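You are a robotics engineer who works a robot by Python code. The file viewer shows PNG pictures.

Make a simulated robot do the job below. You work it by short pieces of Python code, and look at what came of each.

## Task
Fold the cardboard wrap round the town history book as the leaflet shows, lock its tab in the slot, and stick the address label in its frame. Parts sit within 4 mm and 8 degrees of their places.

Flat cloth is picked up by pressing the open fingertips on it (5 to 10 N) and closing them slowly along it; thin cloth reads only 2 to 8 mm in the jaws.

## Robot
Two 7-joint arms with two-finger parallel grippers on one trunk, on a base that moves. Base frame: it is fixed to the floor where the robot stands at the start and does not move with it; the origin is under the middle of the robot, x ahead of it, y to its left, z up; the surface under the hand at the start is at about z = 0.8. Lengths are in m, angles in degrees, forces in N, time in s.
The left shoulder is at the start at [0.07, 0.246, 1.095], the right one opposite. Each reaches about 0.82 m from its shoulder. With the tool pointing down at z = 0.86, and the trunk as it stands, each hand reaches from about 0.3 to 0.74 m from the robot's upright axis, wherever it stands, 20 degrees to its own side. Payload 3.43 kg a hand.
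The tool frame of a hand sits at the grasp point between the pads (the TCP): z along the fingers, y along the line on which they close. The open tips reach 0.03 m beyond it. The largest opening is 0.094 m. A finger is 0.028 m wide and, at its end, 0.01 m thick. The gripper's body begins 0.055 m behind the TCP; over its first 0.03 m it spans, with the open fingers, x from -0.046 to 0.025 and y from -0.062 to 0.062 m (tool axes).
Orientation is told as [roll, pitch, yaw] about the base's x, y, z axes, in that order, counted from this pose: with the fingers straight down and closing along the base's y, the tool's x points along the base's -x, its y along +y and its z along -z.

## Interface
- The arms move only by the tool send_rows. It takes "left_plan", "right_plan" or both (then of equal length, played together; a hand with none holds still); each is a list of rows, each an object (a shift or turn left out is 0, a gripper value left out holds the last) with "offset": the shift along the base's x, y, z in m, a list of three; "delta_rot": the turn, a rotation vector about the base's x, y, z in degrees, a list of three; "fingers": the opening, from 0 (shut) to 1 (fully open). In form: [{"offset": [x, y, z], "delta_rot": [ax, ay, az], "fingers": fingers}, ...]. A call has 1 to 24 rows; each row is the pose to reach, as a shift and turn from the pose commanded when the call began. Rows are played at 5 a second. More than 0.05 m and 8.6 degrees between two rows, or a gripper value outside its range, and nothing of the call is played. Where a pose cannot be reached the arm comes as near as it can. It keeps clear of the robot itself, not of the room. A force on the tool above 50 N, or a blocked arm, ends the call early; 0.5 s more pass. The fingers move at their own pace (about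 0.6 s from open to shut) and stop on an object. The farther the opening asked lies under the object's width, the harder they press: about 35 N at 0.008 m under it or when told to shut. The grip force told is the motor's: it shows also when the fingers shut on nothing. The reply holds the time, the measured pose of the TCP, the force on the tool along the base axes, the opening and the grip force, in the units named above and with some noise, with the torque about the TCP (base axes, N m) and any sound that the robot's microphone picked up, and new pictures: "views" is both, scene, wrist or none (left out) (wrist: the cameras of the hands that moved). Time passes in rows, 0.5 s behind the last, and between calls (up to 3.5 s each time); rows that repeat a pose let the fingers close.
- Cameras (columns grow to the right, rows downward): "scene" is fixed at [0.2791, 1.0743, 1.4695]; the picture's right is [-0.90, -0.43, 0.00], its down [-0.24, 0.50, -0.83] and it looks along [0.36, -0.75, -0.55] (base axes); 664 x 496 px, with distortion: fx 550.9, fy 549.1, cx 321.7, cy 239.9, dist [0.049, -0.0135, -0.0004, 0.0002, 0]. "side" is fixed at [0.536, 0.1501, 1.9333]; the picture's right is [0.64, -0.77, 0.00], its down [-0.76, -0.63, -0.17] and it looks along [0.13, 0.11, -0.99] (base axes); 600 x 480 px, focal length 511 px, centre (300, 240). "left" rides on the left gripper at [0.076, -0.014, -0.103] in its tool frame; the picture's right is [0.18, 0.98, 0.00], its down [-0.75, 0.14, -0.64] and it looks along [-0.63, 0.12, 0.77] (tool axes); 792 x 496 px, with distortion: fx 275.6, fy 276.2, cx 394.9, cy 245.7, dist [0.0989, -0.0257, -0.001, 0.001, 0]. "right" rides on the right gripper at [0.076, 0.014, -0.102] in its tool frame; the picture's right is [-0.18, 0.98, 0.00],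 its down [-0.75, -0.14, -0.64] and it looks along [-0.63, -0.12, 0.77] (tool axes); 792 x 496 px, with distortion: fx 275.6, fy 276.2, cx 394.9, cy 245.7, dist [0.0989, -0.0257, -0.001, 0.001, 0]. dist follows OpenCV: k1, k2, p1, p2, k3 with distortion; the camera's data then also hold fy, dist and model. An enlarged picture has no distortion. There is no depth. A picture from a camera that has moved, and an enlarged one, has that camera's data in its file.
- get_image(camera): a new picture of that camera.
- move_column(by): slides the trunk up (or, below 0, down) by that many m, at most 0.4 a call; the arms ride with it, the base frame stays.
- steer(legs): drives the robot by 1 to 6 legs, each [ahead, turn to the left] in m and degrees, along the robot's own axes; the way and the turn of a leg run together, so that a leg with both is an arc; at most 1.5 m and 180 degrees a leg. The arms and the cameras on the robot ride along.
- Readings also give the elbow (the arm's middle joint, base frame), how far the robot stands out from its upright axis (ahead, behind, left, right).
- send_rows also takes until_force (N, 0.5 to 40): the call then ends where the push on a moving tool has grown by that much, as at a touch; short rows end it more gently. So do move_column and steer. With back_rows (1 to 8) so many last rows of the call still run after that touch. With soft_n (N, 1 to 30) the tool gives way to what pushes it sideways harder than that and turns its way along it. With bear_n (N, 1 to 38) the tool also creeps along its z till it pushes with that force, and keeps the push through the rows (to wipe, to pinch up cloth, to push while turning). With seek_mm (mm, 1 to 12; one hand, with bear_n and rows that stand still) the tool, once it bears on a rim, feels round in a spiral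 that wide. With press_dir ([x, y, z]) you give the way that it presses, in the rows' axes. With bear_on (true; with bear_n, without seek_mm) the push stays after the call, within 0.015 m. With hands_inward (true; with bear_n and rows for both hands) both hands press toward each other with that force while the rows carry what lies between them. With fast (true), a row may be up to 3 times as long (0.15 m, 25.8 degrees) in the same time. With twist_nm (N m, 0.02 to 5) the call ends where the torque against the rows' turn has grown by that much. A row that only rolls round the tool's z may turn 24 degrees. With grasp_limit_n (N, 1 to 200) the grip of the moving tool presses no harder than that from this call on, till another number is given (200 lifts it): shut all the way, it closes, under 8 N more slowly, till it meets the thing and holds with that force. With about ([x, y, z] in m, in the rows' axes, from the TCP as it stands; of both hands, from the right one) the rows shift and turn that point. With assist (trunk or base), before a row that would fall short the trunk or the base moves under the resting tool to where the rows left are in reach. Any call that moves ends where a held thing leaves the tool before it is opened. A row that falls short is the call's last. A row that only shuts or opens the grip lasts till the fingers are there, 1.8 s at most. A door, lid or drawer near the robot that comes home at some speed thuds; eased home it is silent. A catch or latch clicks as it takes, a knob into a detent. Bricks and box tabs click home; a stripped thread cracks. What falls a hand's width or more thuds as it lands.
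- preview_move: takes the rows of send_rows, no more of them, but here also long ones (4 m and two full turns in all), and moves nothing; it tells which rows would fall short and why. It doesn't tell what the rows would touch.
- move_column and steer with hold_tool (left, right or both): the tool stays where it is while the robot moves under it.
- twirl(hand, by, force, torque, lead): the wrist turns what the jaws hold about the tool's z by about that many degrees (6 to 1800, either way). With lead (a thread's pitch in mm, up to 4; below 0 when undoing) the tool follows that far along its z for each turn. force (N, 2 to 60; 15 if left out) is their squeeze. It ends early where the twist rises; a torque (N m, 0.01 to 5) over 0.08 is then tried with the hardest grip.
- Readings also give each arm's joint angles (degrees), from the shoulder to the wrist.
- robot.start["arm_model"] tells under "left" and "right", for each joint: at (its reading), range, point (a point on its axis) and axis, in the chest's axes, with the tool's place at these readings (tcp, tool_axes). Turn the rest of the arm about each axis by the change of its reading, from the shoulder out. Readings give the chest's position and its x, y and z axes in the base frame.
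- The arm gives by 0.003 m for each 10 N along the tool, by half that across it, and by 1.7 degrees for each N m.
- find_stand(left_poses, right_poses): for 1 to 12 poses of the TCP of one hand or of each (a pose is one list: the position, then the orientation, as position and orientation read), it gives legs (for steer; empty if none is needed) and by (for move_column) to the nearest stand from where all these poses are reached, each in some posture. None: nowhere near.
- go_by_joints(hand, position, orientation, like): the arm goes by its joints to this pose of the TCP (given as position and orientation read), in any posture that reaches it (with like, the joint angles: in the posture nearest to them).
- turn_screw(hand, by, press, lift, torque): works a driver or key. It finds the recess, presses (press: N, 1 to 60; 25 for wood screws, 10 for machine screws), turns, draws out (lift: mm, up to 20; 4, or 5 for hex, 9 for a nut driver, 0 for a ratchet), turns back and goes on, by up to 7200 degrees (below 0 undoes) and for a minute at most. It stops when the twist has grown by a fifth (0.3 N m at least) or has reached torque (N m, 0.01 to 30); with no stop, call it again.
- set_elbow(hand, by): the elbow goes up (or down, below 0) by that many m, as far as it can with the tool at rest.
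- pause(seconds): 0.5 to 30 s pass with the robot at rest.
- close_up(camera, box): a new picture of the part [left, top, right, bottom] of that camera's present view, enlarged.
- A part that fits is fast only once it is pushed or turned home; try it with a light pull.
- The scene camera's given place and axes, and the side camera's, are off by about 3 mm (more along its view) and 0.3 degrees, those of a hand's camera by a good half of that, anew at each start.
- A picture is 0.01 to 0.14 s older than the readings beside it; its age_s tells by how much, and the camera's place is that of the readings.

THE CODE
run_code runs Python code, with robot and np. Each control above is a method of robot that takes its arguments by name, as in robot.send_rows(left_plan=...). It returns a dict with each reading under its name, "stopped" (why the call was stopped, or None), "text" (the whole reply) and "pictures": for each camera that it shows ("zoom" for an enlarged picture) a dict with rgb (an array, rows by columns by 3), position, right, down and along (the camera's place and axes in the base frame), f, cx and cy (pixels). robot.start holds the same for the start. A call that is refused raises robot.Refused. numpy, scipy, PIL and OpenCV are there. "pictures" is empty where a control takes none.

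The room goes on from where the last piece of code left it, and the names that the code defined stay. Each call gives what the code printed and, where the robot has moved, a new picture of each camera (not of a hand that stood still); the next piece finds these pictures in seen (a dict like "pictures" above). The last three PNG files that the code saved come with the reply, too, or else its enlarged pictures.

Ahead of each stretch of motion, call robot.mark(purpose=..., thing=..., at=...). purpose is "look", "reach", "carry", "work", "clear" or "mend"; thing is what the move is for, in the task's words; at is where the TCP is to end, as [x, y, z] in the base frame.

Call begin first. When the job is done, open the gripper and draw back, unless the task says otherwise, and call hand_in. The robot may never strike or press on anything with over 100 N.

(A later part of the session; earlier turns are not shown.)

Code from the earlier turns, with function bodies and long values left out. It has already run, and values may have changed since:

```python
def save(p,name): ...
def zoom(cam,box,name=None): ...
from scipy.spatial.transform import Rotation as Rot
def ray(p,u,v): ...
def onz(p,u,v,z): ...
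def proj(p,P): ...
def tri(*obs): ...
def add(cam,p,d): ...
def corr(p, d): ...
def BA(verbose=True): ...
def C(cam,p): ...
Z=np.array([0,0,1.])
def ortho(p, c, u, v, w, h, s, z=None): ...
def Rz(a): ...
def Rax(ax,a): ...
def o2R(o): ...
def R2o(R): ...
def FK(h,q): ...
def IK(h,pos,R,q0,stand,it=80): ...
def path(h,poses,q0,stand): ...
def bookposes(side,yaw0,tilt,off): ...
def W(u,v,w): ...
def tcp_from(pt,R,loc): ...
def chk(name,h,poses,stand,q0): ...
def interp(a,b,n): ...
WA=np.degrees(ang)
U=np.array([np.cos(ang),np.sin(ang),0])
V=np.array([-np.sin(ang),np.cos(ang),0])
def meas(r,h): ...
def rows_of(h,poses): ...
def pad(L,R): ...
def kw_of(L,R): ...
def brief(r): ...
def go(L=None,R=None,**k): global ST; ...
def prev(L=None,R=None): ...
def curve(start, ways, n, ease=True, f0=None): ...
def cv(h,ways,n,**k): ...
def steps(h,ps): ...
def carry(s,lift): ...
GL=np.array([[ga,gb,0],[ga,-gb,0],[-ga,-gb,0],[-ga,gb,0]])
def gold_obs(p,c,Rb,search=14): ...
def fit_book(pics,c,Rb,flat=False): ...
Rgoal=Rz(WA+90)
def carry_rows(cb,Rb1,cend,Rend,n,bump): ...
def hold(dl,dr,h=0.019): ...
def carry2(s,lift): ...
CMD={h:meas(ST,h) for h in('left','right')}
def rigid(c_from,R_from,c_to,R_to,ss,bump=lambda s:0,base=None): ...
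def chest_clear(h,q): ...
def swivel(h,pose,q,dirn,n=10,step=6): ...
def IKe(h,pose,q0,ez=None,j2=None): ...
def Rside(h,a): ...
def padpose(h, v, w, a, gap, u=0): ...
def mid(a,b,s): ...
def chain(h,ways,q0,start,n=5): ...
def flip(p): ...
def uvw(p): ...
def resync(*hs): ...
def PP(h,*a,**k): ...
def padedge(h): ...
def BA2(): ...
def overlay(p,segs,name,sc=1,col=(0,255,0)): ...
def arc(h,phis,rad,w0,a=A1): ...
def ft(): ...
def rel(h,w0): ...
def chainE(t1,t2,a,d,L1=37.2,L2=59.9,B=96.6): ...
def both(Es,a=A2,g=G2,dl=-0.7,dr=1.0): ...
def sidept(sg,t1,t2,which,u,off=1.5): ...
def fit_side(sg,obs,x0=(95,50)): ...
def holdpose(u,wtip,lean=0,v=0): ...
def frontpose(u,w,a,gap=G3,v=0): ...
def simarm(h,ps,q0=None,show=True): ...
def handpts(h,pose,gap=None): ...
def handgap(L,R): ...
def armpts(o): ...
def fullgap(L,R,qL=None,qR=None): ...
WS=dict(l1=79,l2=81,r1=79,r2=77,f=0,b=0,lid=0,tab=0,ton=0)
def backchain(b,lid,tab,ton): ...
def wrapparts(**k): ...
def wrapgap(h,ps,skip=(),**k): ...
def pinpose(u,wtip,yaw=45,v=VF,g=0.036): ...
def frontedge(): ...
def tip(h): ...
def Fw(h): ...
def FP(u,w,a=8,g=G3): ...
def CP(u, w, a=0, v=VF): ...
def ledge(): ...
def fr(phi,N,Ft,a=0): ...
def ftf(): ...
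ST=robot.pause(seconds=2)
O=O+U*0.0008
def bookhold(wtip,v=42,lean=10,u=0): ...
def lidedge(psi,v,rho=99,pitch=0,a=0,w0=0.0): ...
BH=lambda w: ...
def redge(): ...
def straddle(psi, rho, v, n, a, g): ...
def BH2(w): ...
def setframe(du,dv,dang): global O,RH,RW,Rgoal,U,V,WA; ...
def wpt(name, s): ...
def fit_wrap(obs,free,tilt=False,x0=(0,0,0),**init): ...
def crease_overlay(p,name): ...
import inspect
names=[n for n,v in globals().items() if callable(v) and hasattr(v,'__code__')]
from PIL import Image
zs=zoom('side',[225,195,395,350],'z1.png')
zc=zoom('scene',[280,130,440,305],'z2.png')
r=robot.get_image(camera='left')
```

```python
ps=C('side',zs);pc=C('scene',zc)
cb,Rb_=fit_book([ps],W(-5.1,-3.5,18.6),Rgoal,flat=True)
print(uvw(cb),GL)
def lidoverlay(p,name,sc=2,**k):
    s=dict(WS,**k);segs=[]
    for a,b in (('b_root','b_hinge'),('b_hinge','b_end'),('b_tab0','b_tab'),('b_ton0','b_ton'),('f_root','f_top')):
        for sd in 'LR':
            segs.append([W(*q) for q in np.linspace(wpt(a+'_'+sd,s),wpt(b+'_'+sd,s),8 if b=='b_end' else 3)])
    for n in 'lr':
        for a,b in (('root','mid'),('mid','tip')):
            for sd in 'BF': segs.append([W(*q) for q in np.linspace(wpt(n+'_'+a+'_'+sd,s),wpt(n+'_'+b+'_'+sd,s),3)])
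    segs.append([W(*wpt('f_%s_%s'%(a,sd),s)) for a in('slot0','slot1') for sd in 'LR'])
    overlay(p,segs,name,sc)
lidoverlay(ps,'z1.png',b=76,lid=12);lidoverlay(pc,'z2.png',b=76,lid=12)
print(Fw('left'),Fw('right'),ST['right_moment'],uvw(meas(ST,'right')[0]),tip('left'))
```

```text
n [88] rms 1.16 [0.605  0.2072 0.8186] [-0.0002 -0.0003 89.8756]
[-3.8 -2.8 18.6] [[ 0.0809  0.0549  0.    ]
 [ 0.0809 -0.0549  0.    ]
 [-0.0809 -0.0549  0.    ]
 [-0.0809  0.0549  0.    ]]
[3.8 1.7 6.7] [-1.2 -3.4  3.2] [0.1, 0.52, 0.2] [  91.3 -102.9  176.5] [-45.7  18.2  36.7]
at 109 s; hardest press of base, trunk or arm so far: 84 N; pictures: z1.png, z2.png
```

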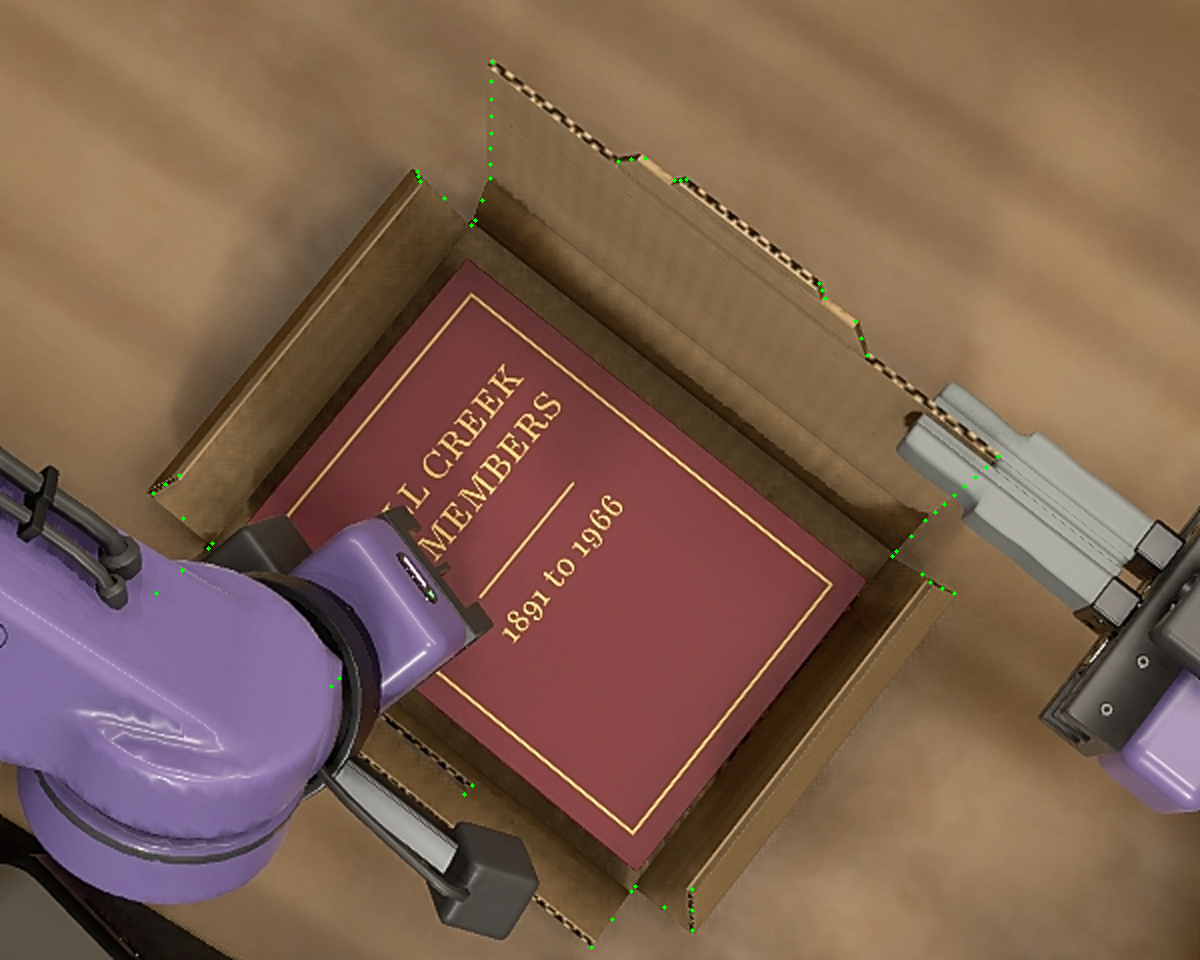

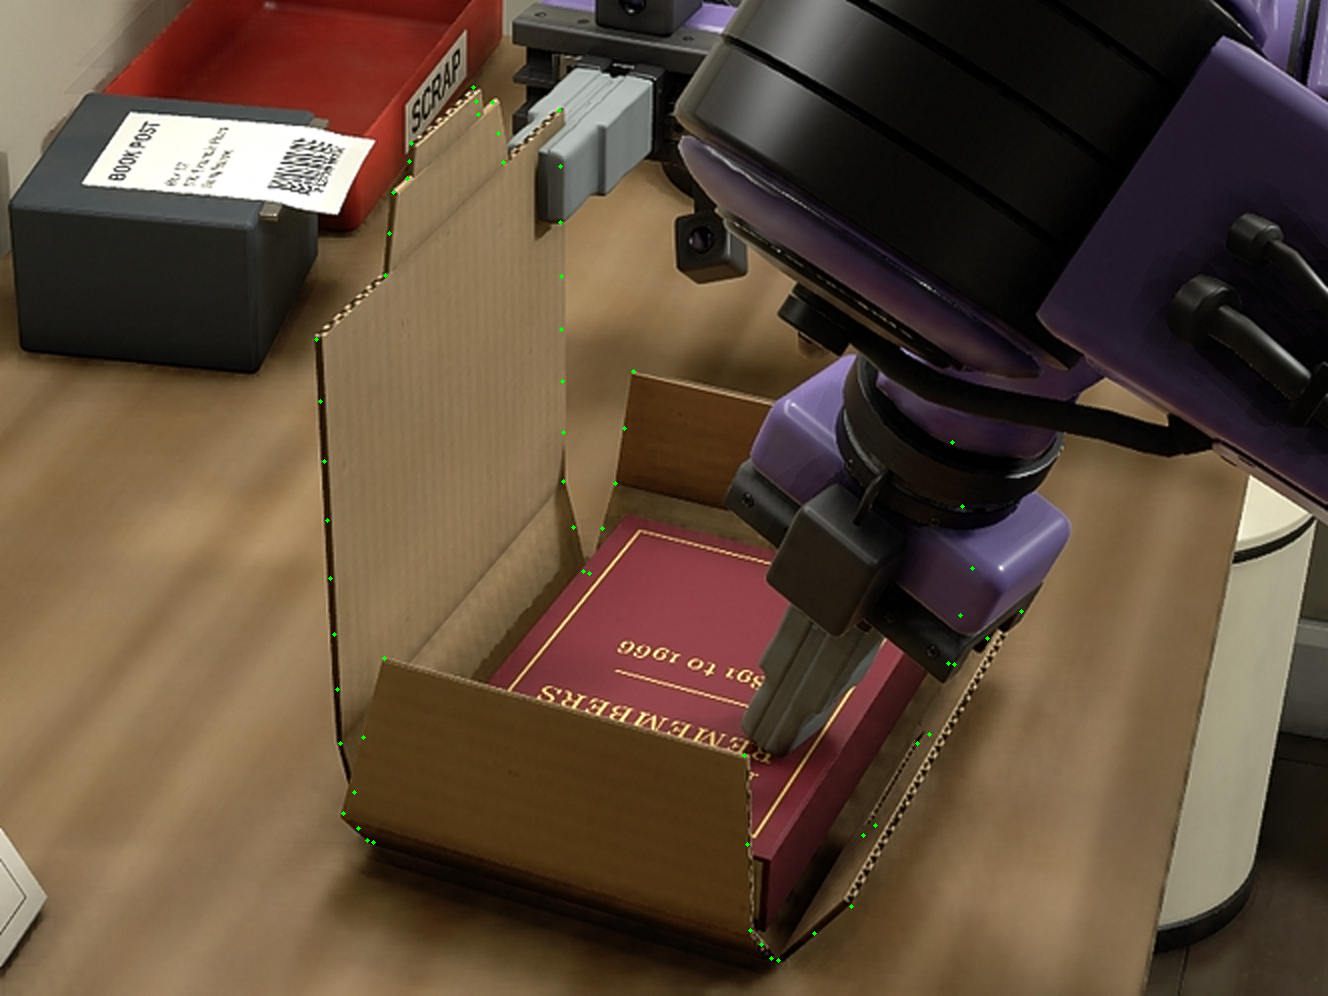

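```python
cb,Rb_=fit_book([ps],W(-5.1,-3.5,34.1),Rgoal,flat=True);print(uvw(cb),WA)
def lidframe(b,lid):
    c=backchain(b,lid,0,0);return W(c[1][0],0,c[1][1]),Rax(V,-(b+lid))
pm,Rm=meas(ST,'right');h0,Rl0=lidframe(76,12)
GRIP=(Rl0.T@(pm-h0),Rl0.T@Rm)
print('grip along/lat/normal',np.round(GRIP[0]@np.array([U,V,Z]).T*1000,1),np.round(np.array([U,V,Z])@GRIP[1],3))
def lidpose(b,lid,off=(0,0),dm=0,f=0.0):
    h,Rl=lidframe(b,lid);return (h+Rl@GRIP[0]+(U*off[0]+Z*off[1])/1000,Rax(V,-dm)@Rl@GRIP[1],f)
def lidstate():
    pm,Rm=meas(ST,'right');Rl=Rm@GRIP[1].T;rv=np.degrees(Rot.from_matrix(Rl).as_rotvec())@np.array([U,V,Z]).T
    d=Rl@U;ab=np.degrees(np.arctan2(d@Z,d@U));h=uvw(pm-Rl@GRIP[0]);b=np.degrees(np.arctan2(h[2]-1.5,h[0]-76.4))
    print('abs %.1f hinge %s b %.1f len %.1f lid %.1f'%(ab,h,b,np.hypot(h[2]-1.5,h[0]-76.4),ab-b),'rv',np.round(rv,1),'F',Fw('right'),'M',np.round(np.array(ST['right_moment'])@np.array([U,V,Z]).T,2),'FL',Fw('left'))
lidstate()
seq=[(76,12),(73,28),(70,45),(58,63),(45,80),(32,95),(20,110),(30,82),(38,55)]
Rs=[lidpose(*s) for s in seq]
simarm('right',Rs)
Lh=(CMD['left'][0]+(U*6+V*4)/1000,CMD['left'][1],0.0)
for s,p in zip(seq,Rs):
    print(s,uvw(p[0]),end=' ');wrapgap('right',[p],skip=('lid','tab','ton','back'),b=s[0],lid=s[1]);print('      ',end='');wrapgap('left',[Lh],skip=('book','front'),b=s[0],lid=s[1])
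fullgap([Lh]*len(Rs),Rs)
prev(R=Rs)
```

```text
n [88] rms 0.27 [0.6037 0.2065 0.8341] [ 0.      0.0001 90.1741]
[-5.1 -3.4 34.1] 0.7384040433773513
grip along/lat/normal [ 136.1 -102.9   -0.4] [[-1.    -0.013  0.007]
 [ 0.007  0.001  1.   ]
 [-0.013  1.    -0.   ]]
abs 88.0 hinge [86.1  0.  40.5] b 76.0 len 40.2 lid 12.0 rv [  0. -88.   0.] F [-1.2 -3.4  3.2] M [0.11 0.52 0.2 ] FL [3.8 1.7 6.7]
right chest 0.064 err 0.0002 [  66.   22.  124.   37.    1. -104.  -65.] elbow [ 0.38 -0.08  1.  ] wrist [ 0.71 -0.08  0.96]
(76, 12) [  91.3 -102.9  176.5] right rf71
      left lf34
(73, 28) [  62.6 -102.9  173.6] right rf64
      left lf34
(70, 45) [  33.  -102.9  162.8] right rf50
      left lf34
(58, 63) [  27.9 -102.9  152.4] right rf39
      left li26
(45, 80) [  27.1 -102.9  141.6] right rf28
      left ta19
(32, 95) [  28.9 -102.9  131.7] right rf18
      left ta15
(20, 110) [  27.  -102.9  119.7] right rf7
      left to6
(30, 82) [  60.6 -102.9  147.9] right rf36
      left lf34
(38, 55) [ 101.3 -102.9  162.2] right rf59
      left lf34
left chest 0.05 err 0.0002 [118.  12.  54. 106.  72.  61. -22.] elbow [0.44 0.53 1.22] wrist [0.5  0.25 1.04]
right chest 0.064 err 0.0002 [  66.   22.  124.   37.    1. -104.  -65.] elbow [ 0.38 -0.08  1.  ] wrist [ 0.71 -0.08  0.96]
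gap [119, 99, 79, 73, 70, 69, 69, 92, 126]
every row is in reach
at 109 s; hardest press of base, trunk or arm so far: 84 N; pictures: scene, side
```

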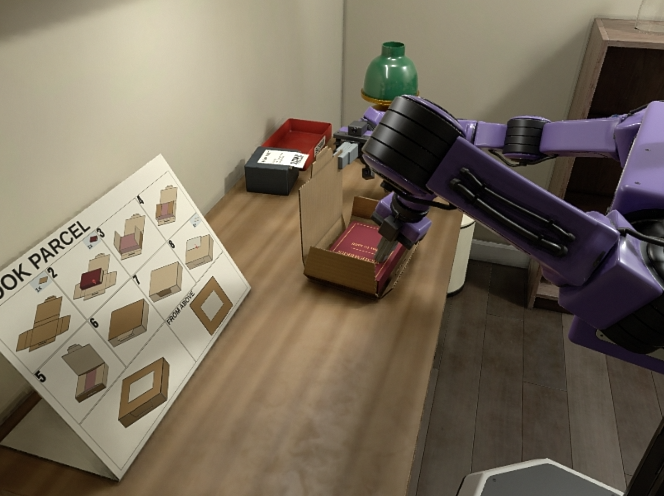

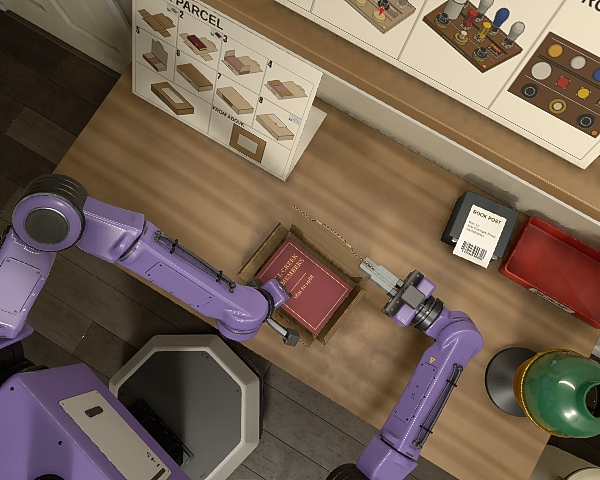

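```python
pL,RL=CMD['left'];pR,RR=CMD['right']
Ls=[(pL+(U*u+V*v)/1000,RL,0.0) for u,v in((1.5,0.7),(3.5,1.8),(5.5,3),(7.5,4.2),(9,5.2))]
Rs=[(pR+(V*v+Z*w)/1000,RR,0.0) for v,w in((-1,-1.5),(-2,-2.5),(-2.5,-2.5),(-2.5,-2.5),(-2.5,-2.5))]
robot.mark(purpose='mend',thing='town history book',at=[float(x) for x in Ls[-1][0]])
r=go(Ls,Rs)
print(tip('left'));lidstate()
zs=zoom('side',[225,195,395,350]);ps=C('side',zs)
cb,Rb_=fit_book([ps],W(-3,-2,34.1),Rgoal,flat=True);print(uvw(cb))
lidoverlay(ps,'z1.png',b=76,lid=12)
```

```text
t 110.0 stopped None
left [0.5588 0.2326 0.865 ] [-20.2, 0.3, 76.3] err mm [-3.8 -2.4  3.7] deg 0.5 F [-3.1, -2.7, 5.4] M [-0.04, 0.08, 0.04] gap 0.0002 24.2 q [118.2, 12.7, 53.9, 106.5, 72.1, 60.5, -22.4]
right [0.7014 0.1082 0.9763] [116.2, -89.0, -25.9] err mm [-1.9 -0.2  2. ] deg 0.6 F [-2.0, 0.4, 6.1] M [0.03, 0.43, -0.03] gap 0.0018 34.9 q [64.8, 26.0, 123.7, 45.6, -0.1, -98.9, -59.9]
  > left joints allow a turn about the tool's z of: [150.0, -290.0]
  > right joints allow a turn about the tool's z of: [250.0, -120.0]
  > hardest press of base, trunk or arm so far: 84 N
  > stops so far: 1
[-39.7  20.5  36.8]
abs 88.3 hinge [87.6 -0.  40.3] b 73.9 len 40.4 lid 14.4 rv [ -0.3 -88.3  -0.3] F [-2.   0.4  6.1] M [ 0.04  0.43 -0.03] FL [-3.1 -2.7  5.4]
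n [88] rms 0.26 [0.6082 0.2098 0.8341] [ 0.      0.0001 88.9763]
[-0.6 -0.1 34.1]
at 110 s; hardest press of base, trunk or arm so far: 84 N; pictures: scene, right, left, side, z1.png
```

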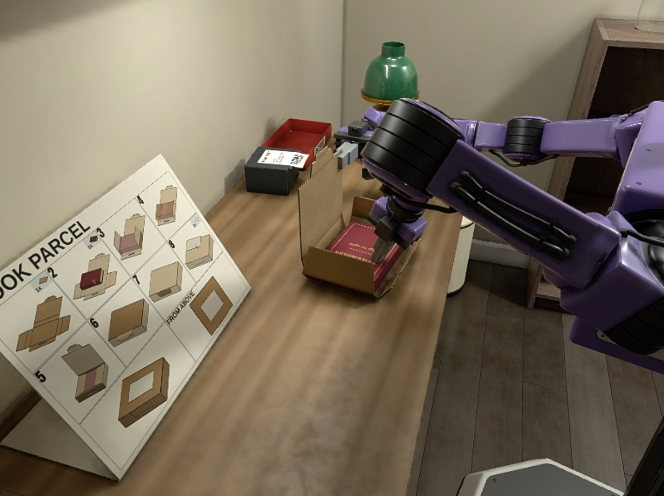

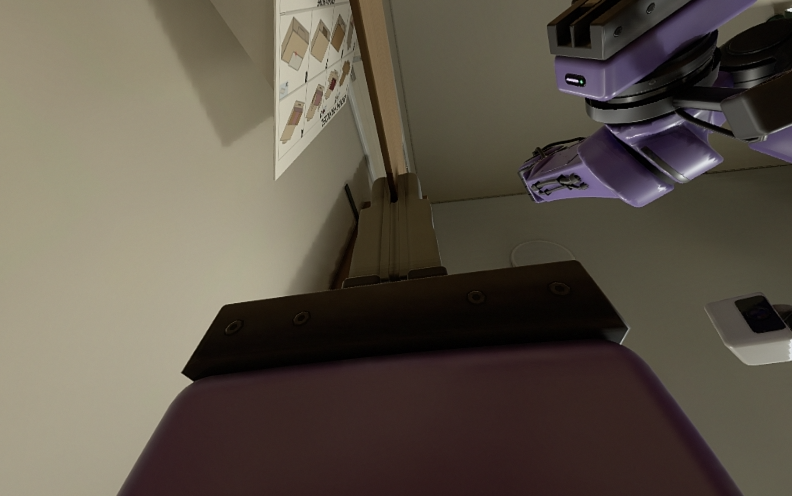

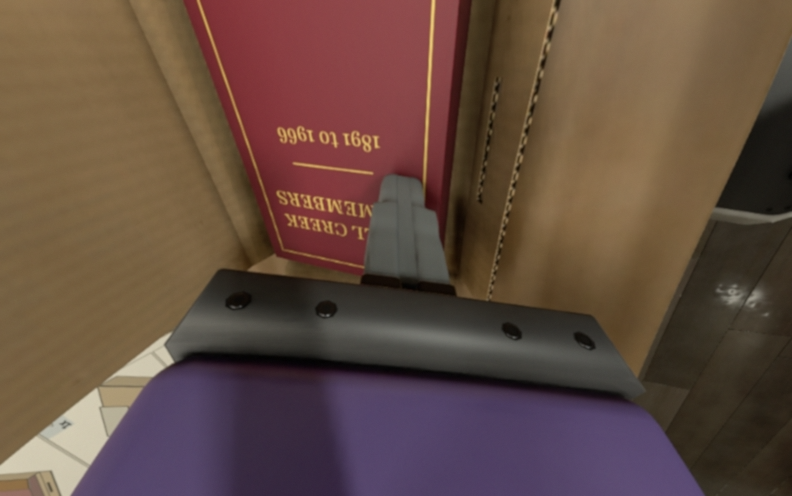

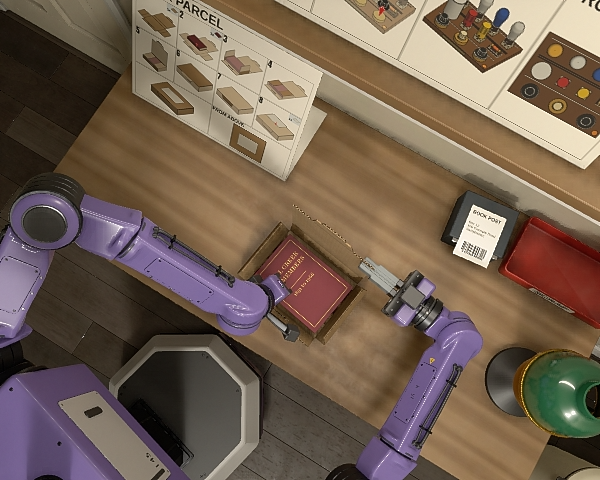

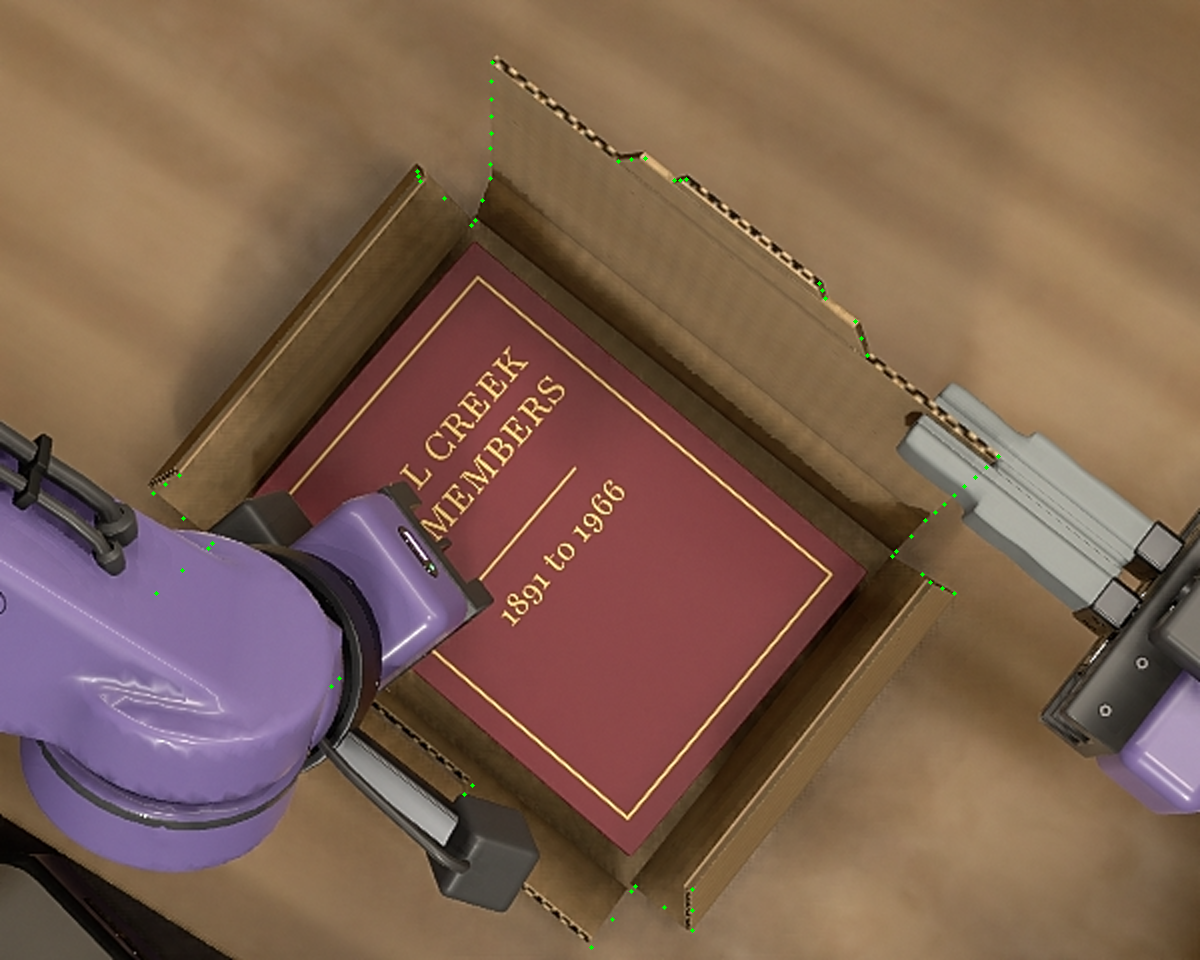

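```python
setframe(1.3,1.2,-0.15)
pm,Rm=meas(ST,'right');h0,Rl0=lidframe(75.5,12.7)
GRIP=(Rl0.T@(pm-h0),Rl0.T@Rm)
print('grip',np.round(GRIP[0]@np.array([U,V,Z]).T*1000,1))
def ffpose(b,lid,Ml,Mb,T):
    S=(Ml-Mb)/0.0402;br,lr=np.radians([b,lid])
    F=S*np.array([np.sin(br),-np.cos(br)])+T*np.array([-np.cos(br),-np.sin(br)])
    M=Ml+0.136*(S*np.cos(lr)-T*np.sin(lr))
    return lidpose(b,lid,off=(F[0]/2,F[1]/2.8),dm=1.4*M)
Mb=lambda b:0.17*(b-38)/38
seq=[(75,16,.24,5),(74.5,22,.26,5),(74,29,.25,5),(73,36,.23,5),(71,43,.21,5),(68,49,.2,4.5),(64,55,.19,4),(60,60,.19,3.5)]
Rs=[ffpose(b,l,m,Mb(b),T) for b,l,m,T in seq]
pL,RL=CMD['left']
Ls=[(pL+(U*u+V*v+Z*w)/1000,RL,0.0) for u,v,w in((-0.8,-.5,-1),(-1.5,-1,-2))]
print(steps('right',Rs),uvw(Rs[0][0]),uvw(CMD['right'][0]))
robot.mark(purpose='work',thing='cardboard wrap lid crease',at=[float(x) for x in Rs[-1][0]])
r=go(Ls,Rs);lidstate();print(tip('left'))
zs=zoom('side',[225,195,395,350]);ps=C('side',zs);zc=zoom('scene',[280,130,440,305]);pc=C('scene',zc)
lidoverlay(ps,'z1.png',b=60,lid=60);lidoverlay(pc,'z2.png',b=60,lid=60)
```

```text
grip [ 135.9 -103.9    0.5]
(np.float64(0.0152), np.float64(6.3)) [  84.2 -103.9  174.3] [  92.1 -103.8  174.3]
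t 111.9 stopped None
left [0.559  0.2326 0.8649] [-20.5, 0.2, 76.5] err mm [-2.1 -1.4  5.6] deg 0.6 F [0.2, -0.6, 9.2] M [0.06, -0.02, -0.01] gap 0.0002 25.1 q [118.0, 12.4, 53.7, 106.5, 71.5, 60.4, -21.7]
right [0.6365 0.1088 0.9535] [-90.9, -59.0, -178.7] err mm [-2.9  1.2  1.2] deg 0.2 F [-1.9, 2.8, 4.9] M [-0.33, 0.08, -0.06] gap 0.0018 34.8 q [53.1, 39.4, 125.5, 70.8, -3.3, -86.6, -96.3]
  > left joints allow a turn about the tool's z of: [150.0, -290.0]
  > right joints allow a turn about the tool's z of: [300.0, -80.0]
  > hardest press of base, trunk or arm so far: 84 N
  > stops so far: 1
abs 120.1 hinge [94.   1.1 36. ] b 63.0 len 38.7 lid 57.1 rv [  -0.1 -120.1    0. ] F [-1.9  2.8  4.9] M [-0.33  0.08 -0.06] FL [ 0.2 -0.6  9.2]
[-40.7  19.3  36.8]
at 112 s; hardest press of base, trunk or arm so far: 84 N; pictures: scene, right, side, z1.png, z2.png
```

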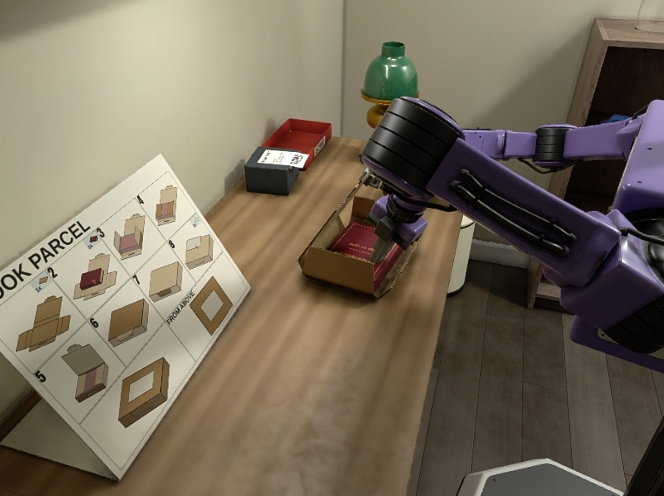

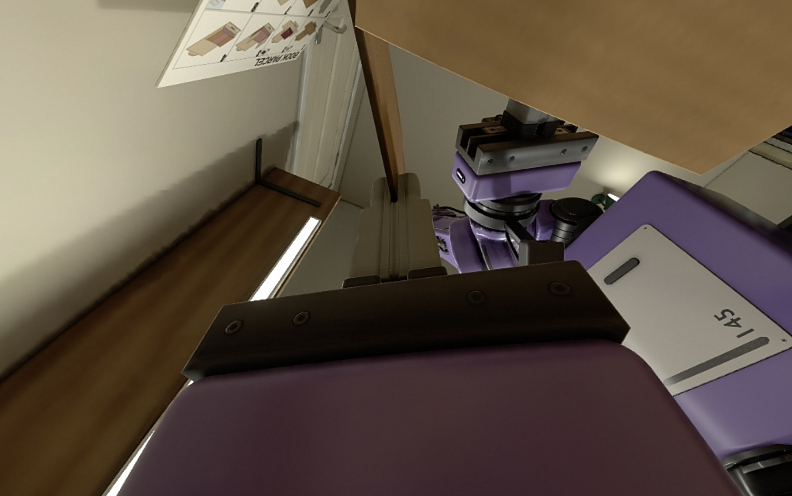

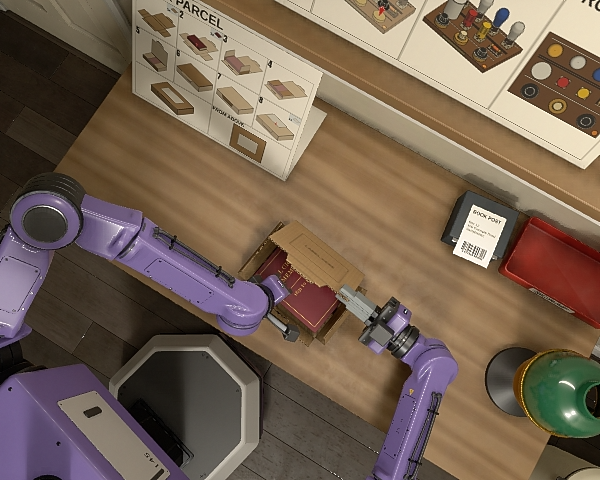

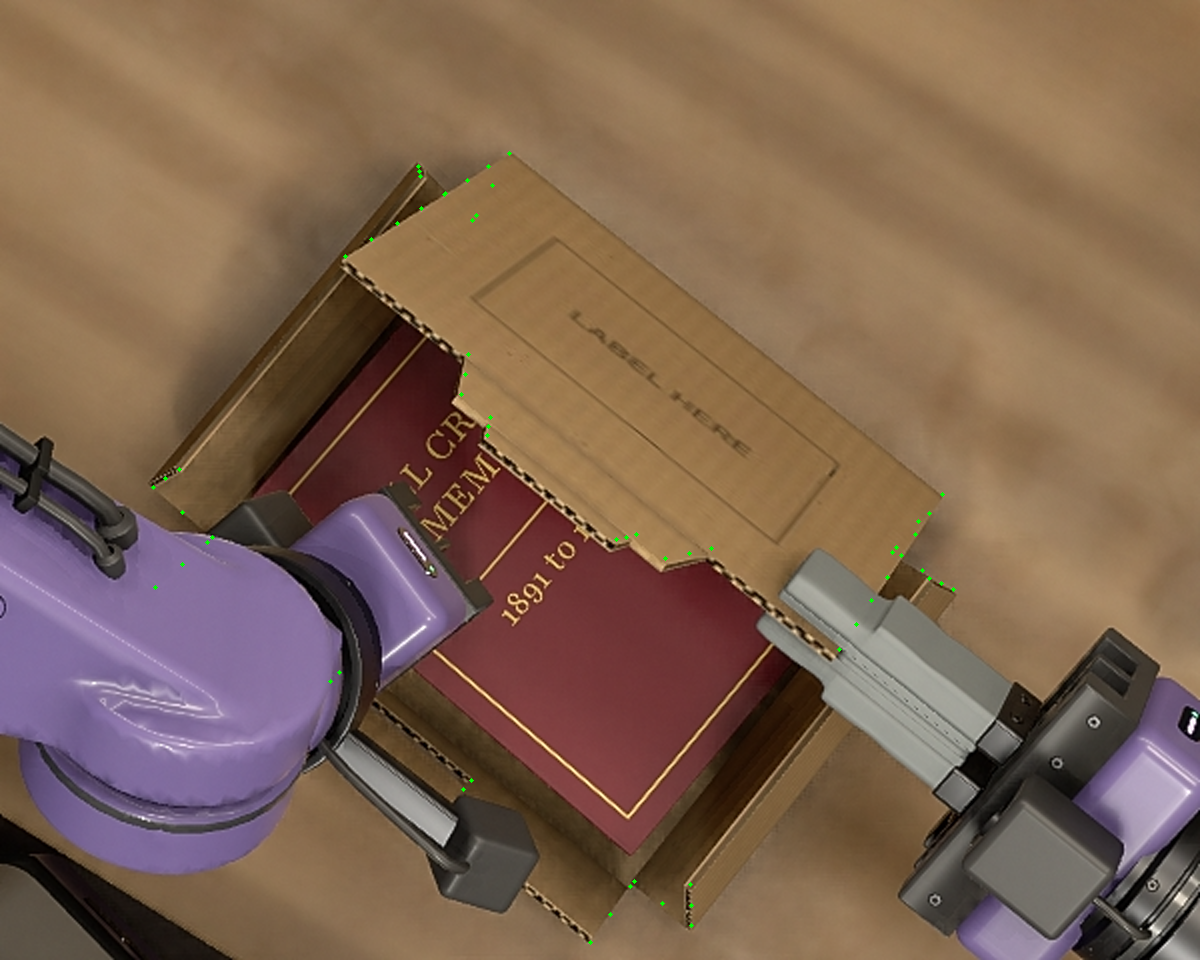

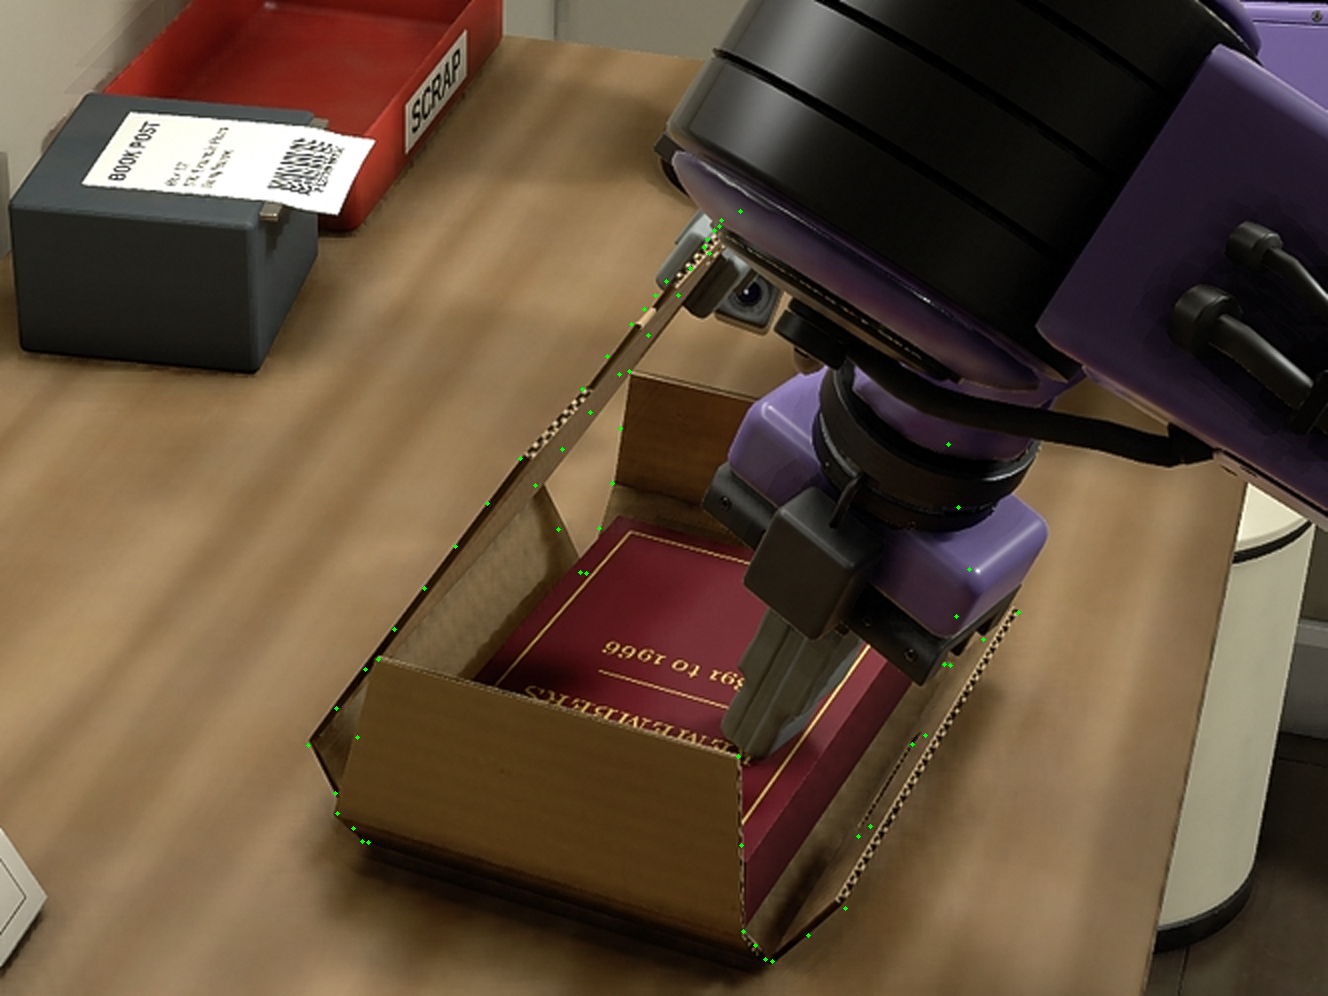

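```python
GRIP=(GRIP[0]+V*0.0012,GRIP[1])
Mb=lambda b:0.004*(b-48)
seq=[(55,65,.19,3),(49,72,.19,2),(43,79,.19,1.5),(37,86,.19,1),(31,92,.19,0.5),(25.5,98,.19,0),(20.5,103,.19,0),(17,107,.19,0)]
Rs=[ffpose(b,l,m,Mb(b),T) for b,l,m,T in seq]
for s,p in list(zip(seq,Rs))[3::2]:
    q=lidpose(*s[:2]);print(s,uvw(p[0]),end=' ');wrapgap('right',[q],skip=('lid','tab','ton','back'),b=s[0],lid=s[1]);print('      ',end='');wrapgap('left',[meas(ST,'left')+(0.0,)],skip=('book','front'),b=s[0],lid=s[1])
print('lowest',handpts('right',Rs[-1])[:,2].min())
o=simarm('right',Rs);print(steps('right',Rs))
robot.mark(purpose='work',thing='cardboard wrap lid crease',at=[float(x) for x in Rs[-1][0]])
r=go(R=Rs);lidstate();print(tip('left'))
zs=zoom('side',[225,195,395,350]);ps=C('side',zs);zc=zoom('scene',[280,130,440,305]);pc=C('scene',zc)
lidoverlay(ps,'z1.png',b=17,lid=107);lidoverlay(pc,'z2.png',b=17,lid=107)
```

```text
(37, 86, 0.19, 1) [  35.4 -102.7  137.5] right rf26
      left ta27
(25.5, 98, 0.19, 0) [  38.7 -102.7  129.6] right rf18
      left ta27
(17, 107, 0.19, 0) [  39.5 -102.7  123. ] right rf12
      left ta25
lowest 0.8218404640151032
right chest 0.073 err 0.0001 [  53.   35.  126.   63.   -3.  -91. -102.] elbow [ 0.32 -0.14  0.96] wrist [ 0.65 -0.08  0.92]
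(np.float64(0.0047), np.float64(1.1))
t 113.8 stopped None
left [0.5591 0.2325 0.8649] [-20.5, 0.2, 76.5] err mm [-2.  -1.5  5.6] deg 0.6 F [0.1, -0.3, 9.4] M [0.04, -0.06, 0.03] gap 0.0002 24.5 q [118.0, 12.4, 53.7, 106.5, 71.4, 60.4, -21.6]
right [0.6481 0.1086 0.9261] [-90.8, -54.8, -178.6] err mm [-2.6 -0.3  3.1] deg 0.5 F [-3.9, -0.6, 6.1] M [-0.22, 0.06, -0.05] gap 0.0018 34.9 q [52.9, 35.3, 125.0, 63.3, -3.0, -90.6, -102.4]
  > right joints allow a turn about the tool's z of: [300.0, -80.0]
  > hardest press of base, trunk or arm so far: 84 N
  > stops so far: 1
abs 124.3 hinge [113.7  -0.2  14. ] b 18.5 len 39.3 lid 105.8 rv [   0.1 -124.3    0.1] F [-3.9 -0.6  6.1] M [-0.22  0.06 -0.05] FL [ 0.1 -0.3  9.4]
[-40.6  19.2  36.8]
at 114 s; hardest press of base, trunk or arm so far: 84 N; pictures: scene, right, side, z1.png, z2.png
```

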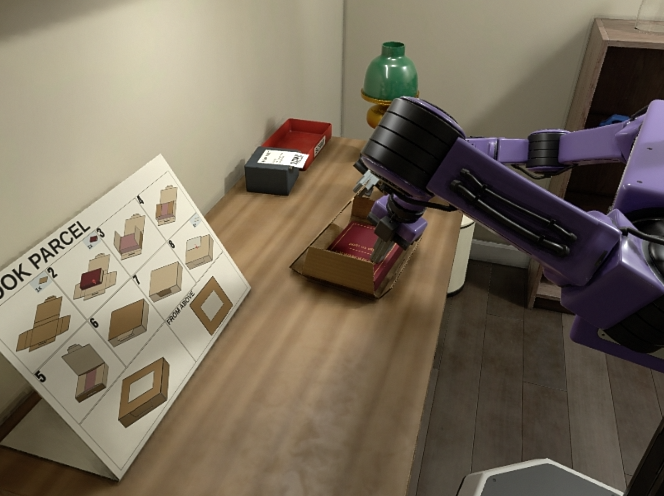

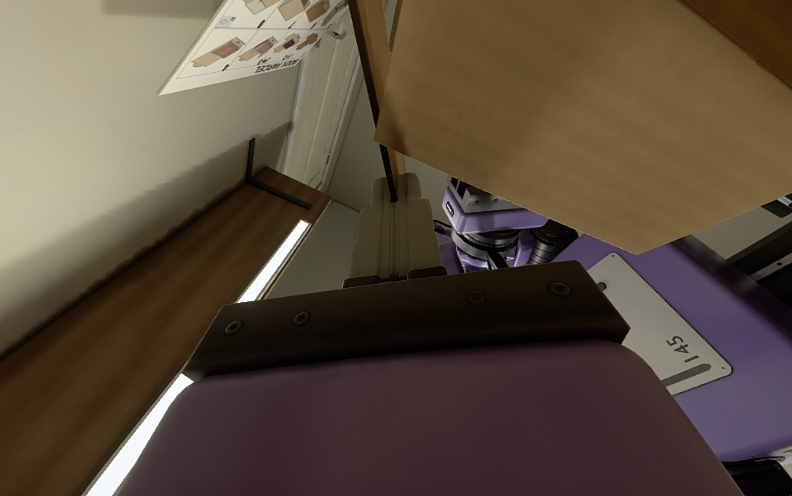

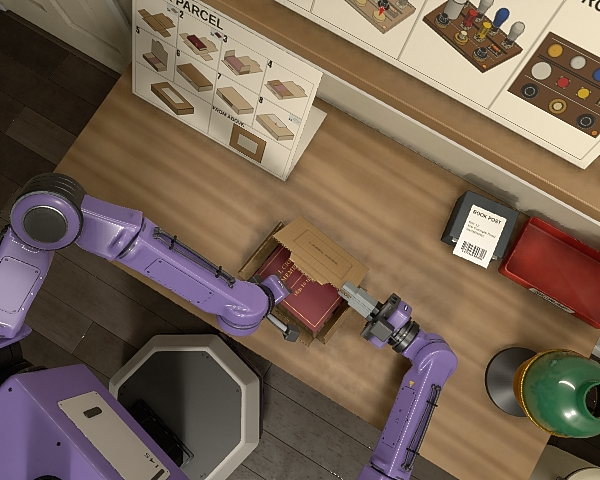

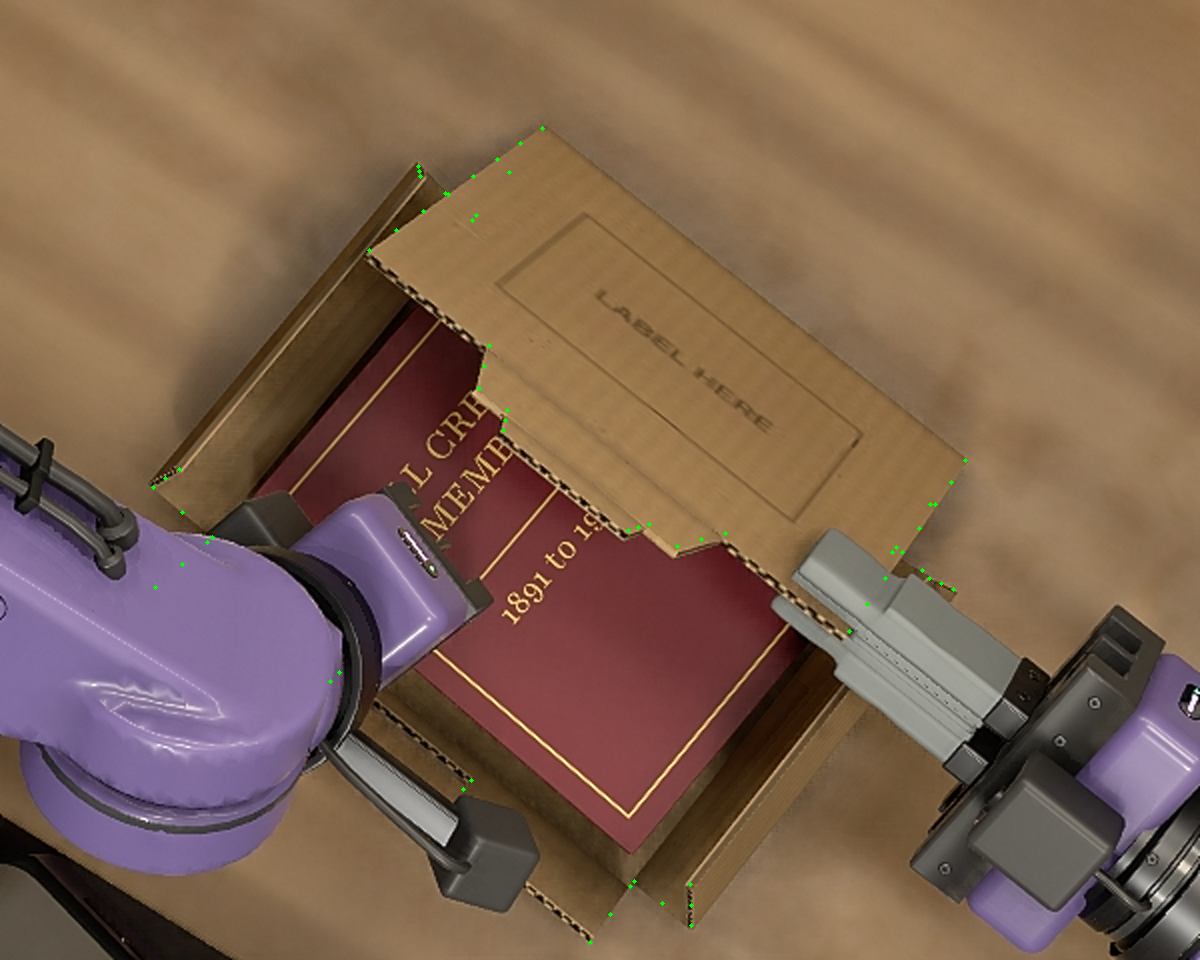

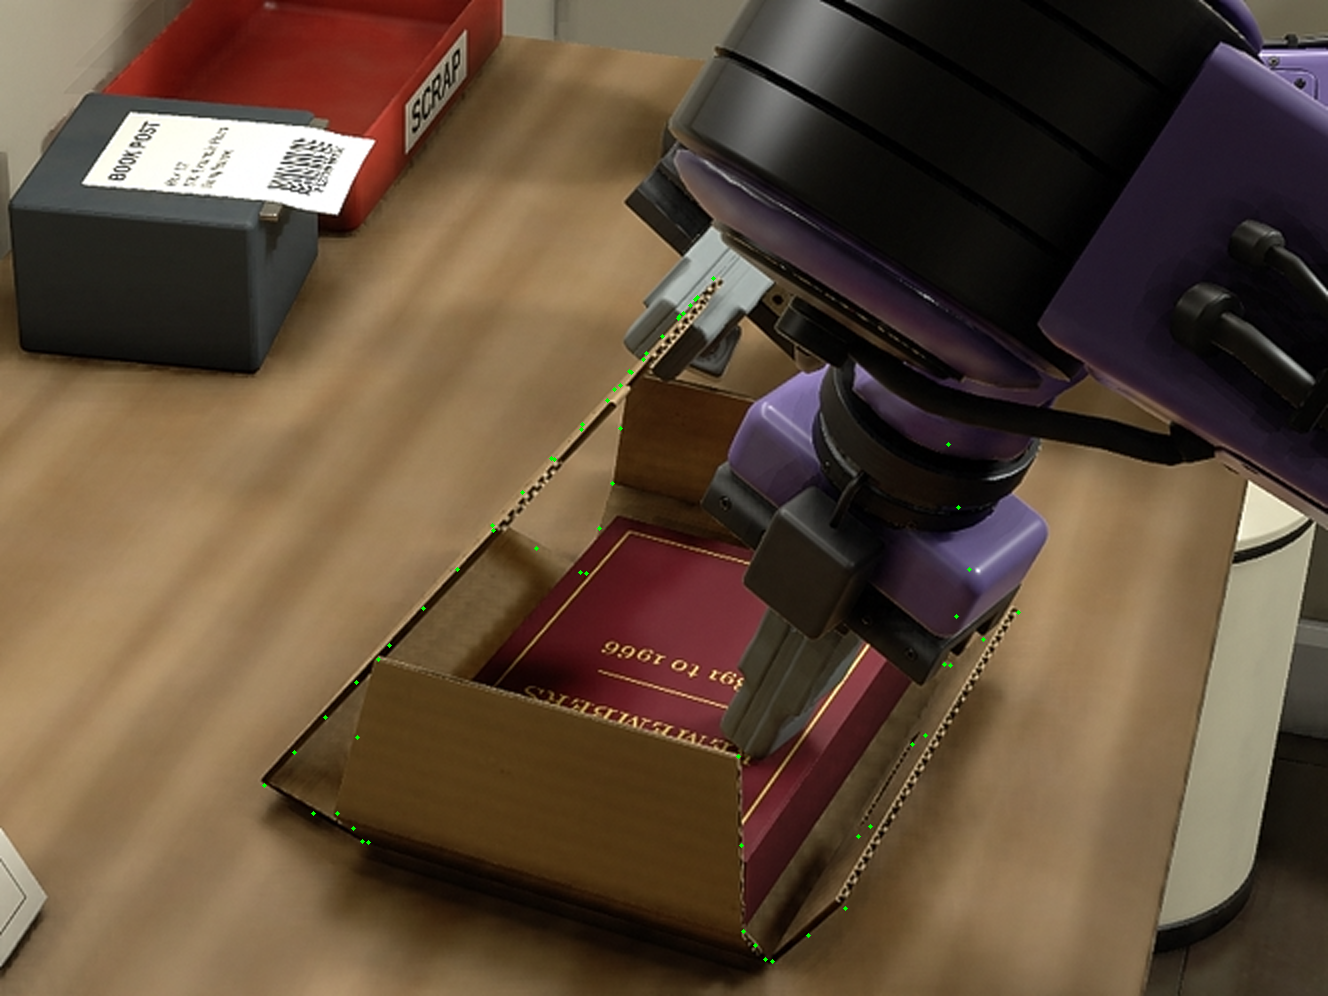

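```python
pL,RL=CMD['left']
Ls=[(pL+(U*u+V*v+Z*w)/1000,RL,0.0) for u,v,w in((1.2,0.6,1.2),(2.8,1.4,2.2),(4.4,2.2,2.2),(4.4,2.2,2.2),(3.2,1.6,2.0),(2.2,1.2,1.8))]
Rs=[ffpose(16.5,108.5,.17,-.13,1.5),ffpose(16,110,.17,-.13,2.5),ffpose(16,110.5,.17,-.13,2.5),ffpose(17,108,.16,-.12,2)]
for b,l in((19,101),(22,93),(26,85),(30,77),(34,70),(38,63),(42,57),(44,54),(45,53)):
    Rs.append(ffpose(b,l,0.17*(l-55)/55,0.004*(b-46),0.5))
print(steps('right',Rs))
robot.mark(purpose='work',thing='cardboard wrap lid crease',at=[float(x) for x in Rs[-1][0]])
r=go(Ls,Rs);lidstate();print(tip('left'))
zs=zoom('side',[225,195,395,350]);ps=C('side',zs);zc=zoom('scene',[280,130,440,305]);pc=C('scene',zc)
cb,Rb_=fit_book([ps],W(-1,-1,34.1),Rz(89),flat=True);print(uvw(cb))
lidoverlay(ps,'z1.png',b=45,lid=53);lidoverlay(pc,'z2.png',b=45,lid=53)
```

```text
(np.float64(0.0131), np.float64(4.9))
t 116.6 stopped None
left [0.5609 0.2346 0.8656] [-20.3, 0.2, 76.5] err mm [-2.4 -0.6  4.5] deg 0.4 F [-1.6, -0.1, 7.1] M [0.06, 0.02, 0.01] gap 0.0002 24.9 q [118.0, 12.6, 53.7, 106.3, 71.9, 60.4, -22.4]
right [0.6952 0.1095 0.964 ] [-93.2, -80.8, -176.3] err mm [-1.2  0.2 -0.4] deg 0.4 F [1.2, 0.6, 0.4] M [0.0, -0.11, 0.01] gap 0.0018 35.1 q [65.2, 28.1, 117.5, 47.3, 4.6, -96.8, -74.1]
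  > left joints allow a turn about the tool's z of: [150.0, -290.0]
  > right joints allow a turn about the tool's z of: [260.0, -110.0]
  > hardest press of base, trunk or arm so far: 84 N
  > stops so far: 1
abs 98.3 hinge [103.8   0.3  29.6] b 45.7 len 39.2 lid 52.6 rv [  0.2 -98.3   0.1] F [1.2 0.6 0.4] M [-0.   -0.11  0.01] FL [-1.6 -0.1  7.1]
[-38.9  21.3  37.5]
n [88] rms 0.26 [0.6107 0.2107 0.8341] [ 0.0001  0.0001 88.696 ]
[ 0.5 -0.5 34.1]
at 117 s; hardest press of base, trunk or arm so far: 84 N; pictures: scene, right, side, z1.png, z2.png
```

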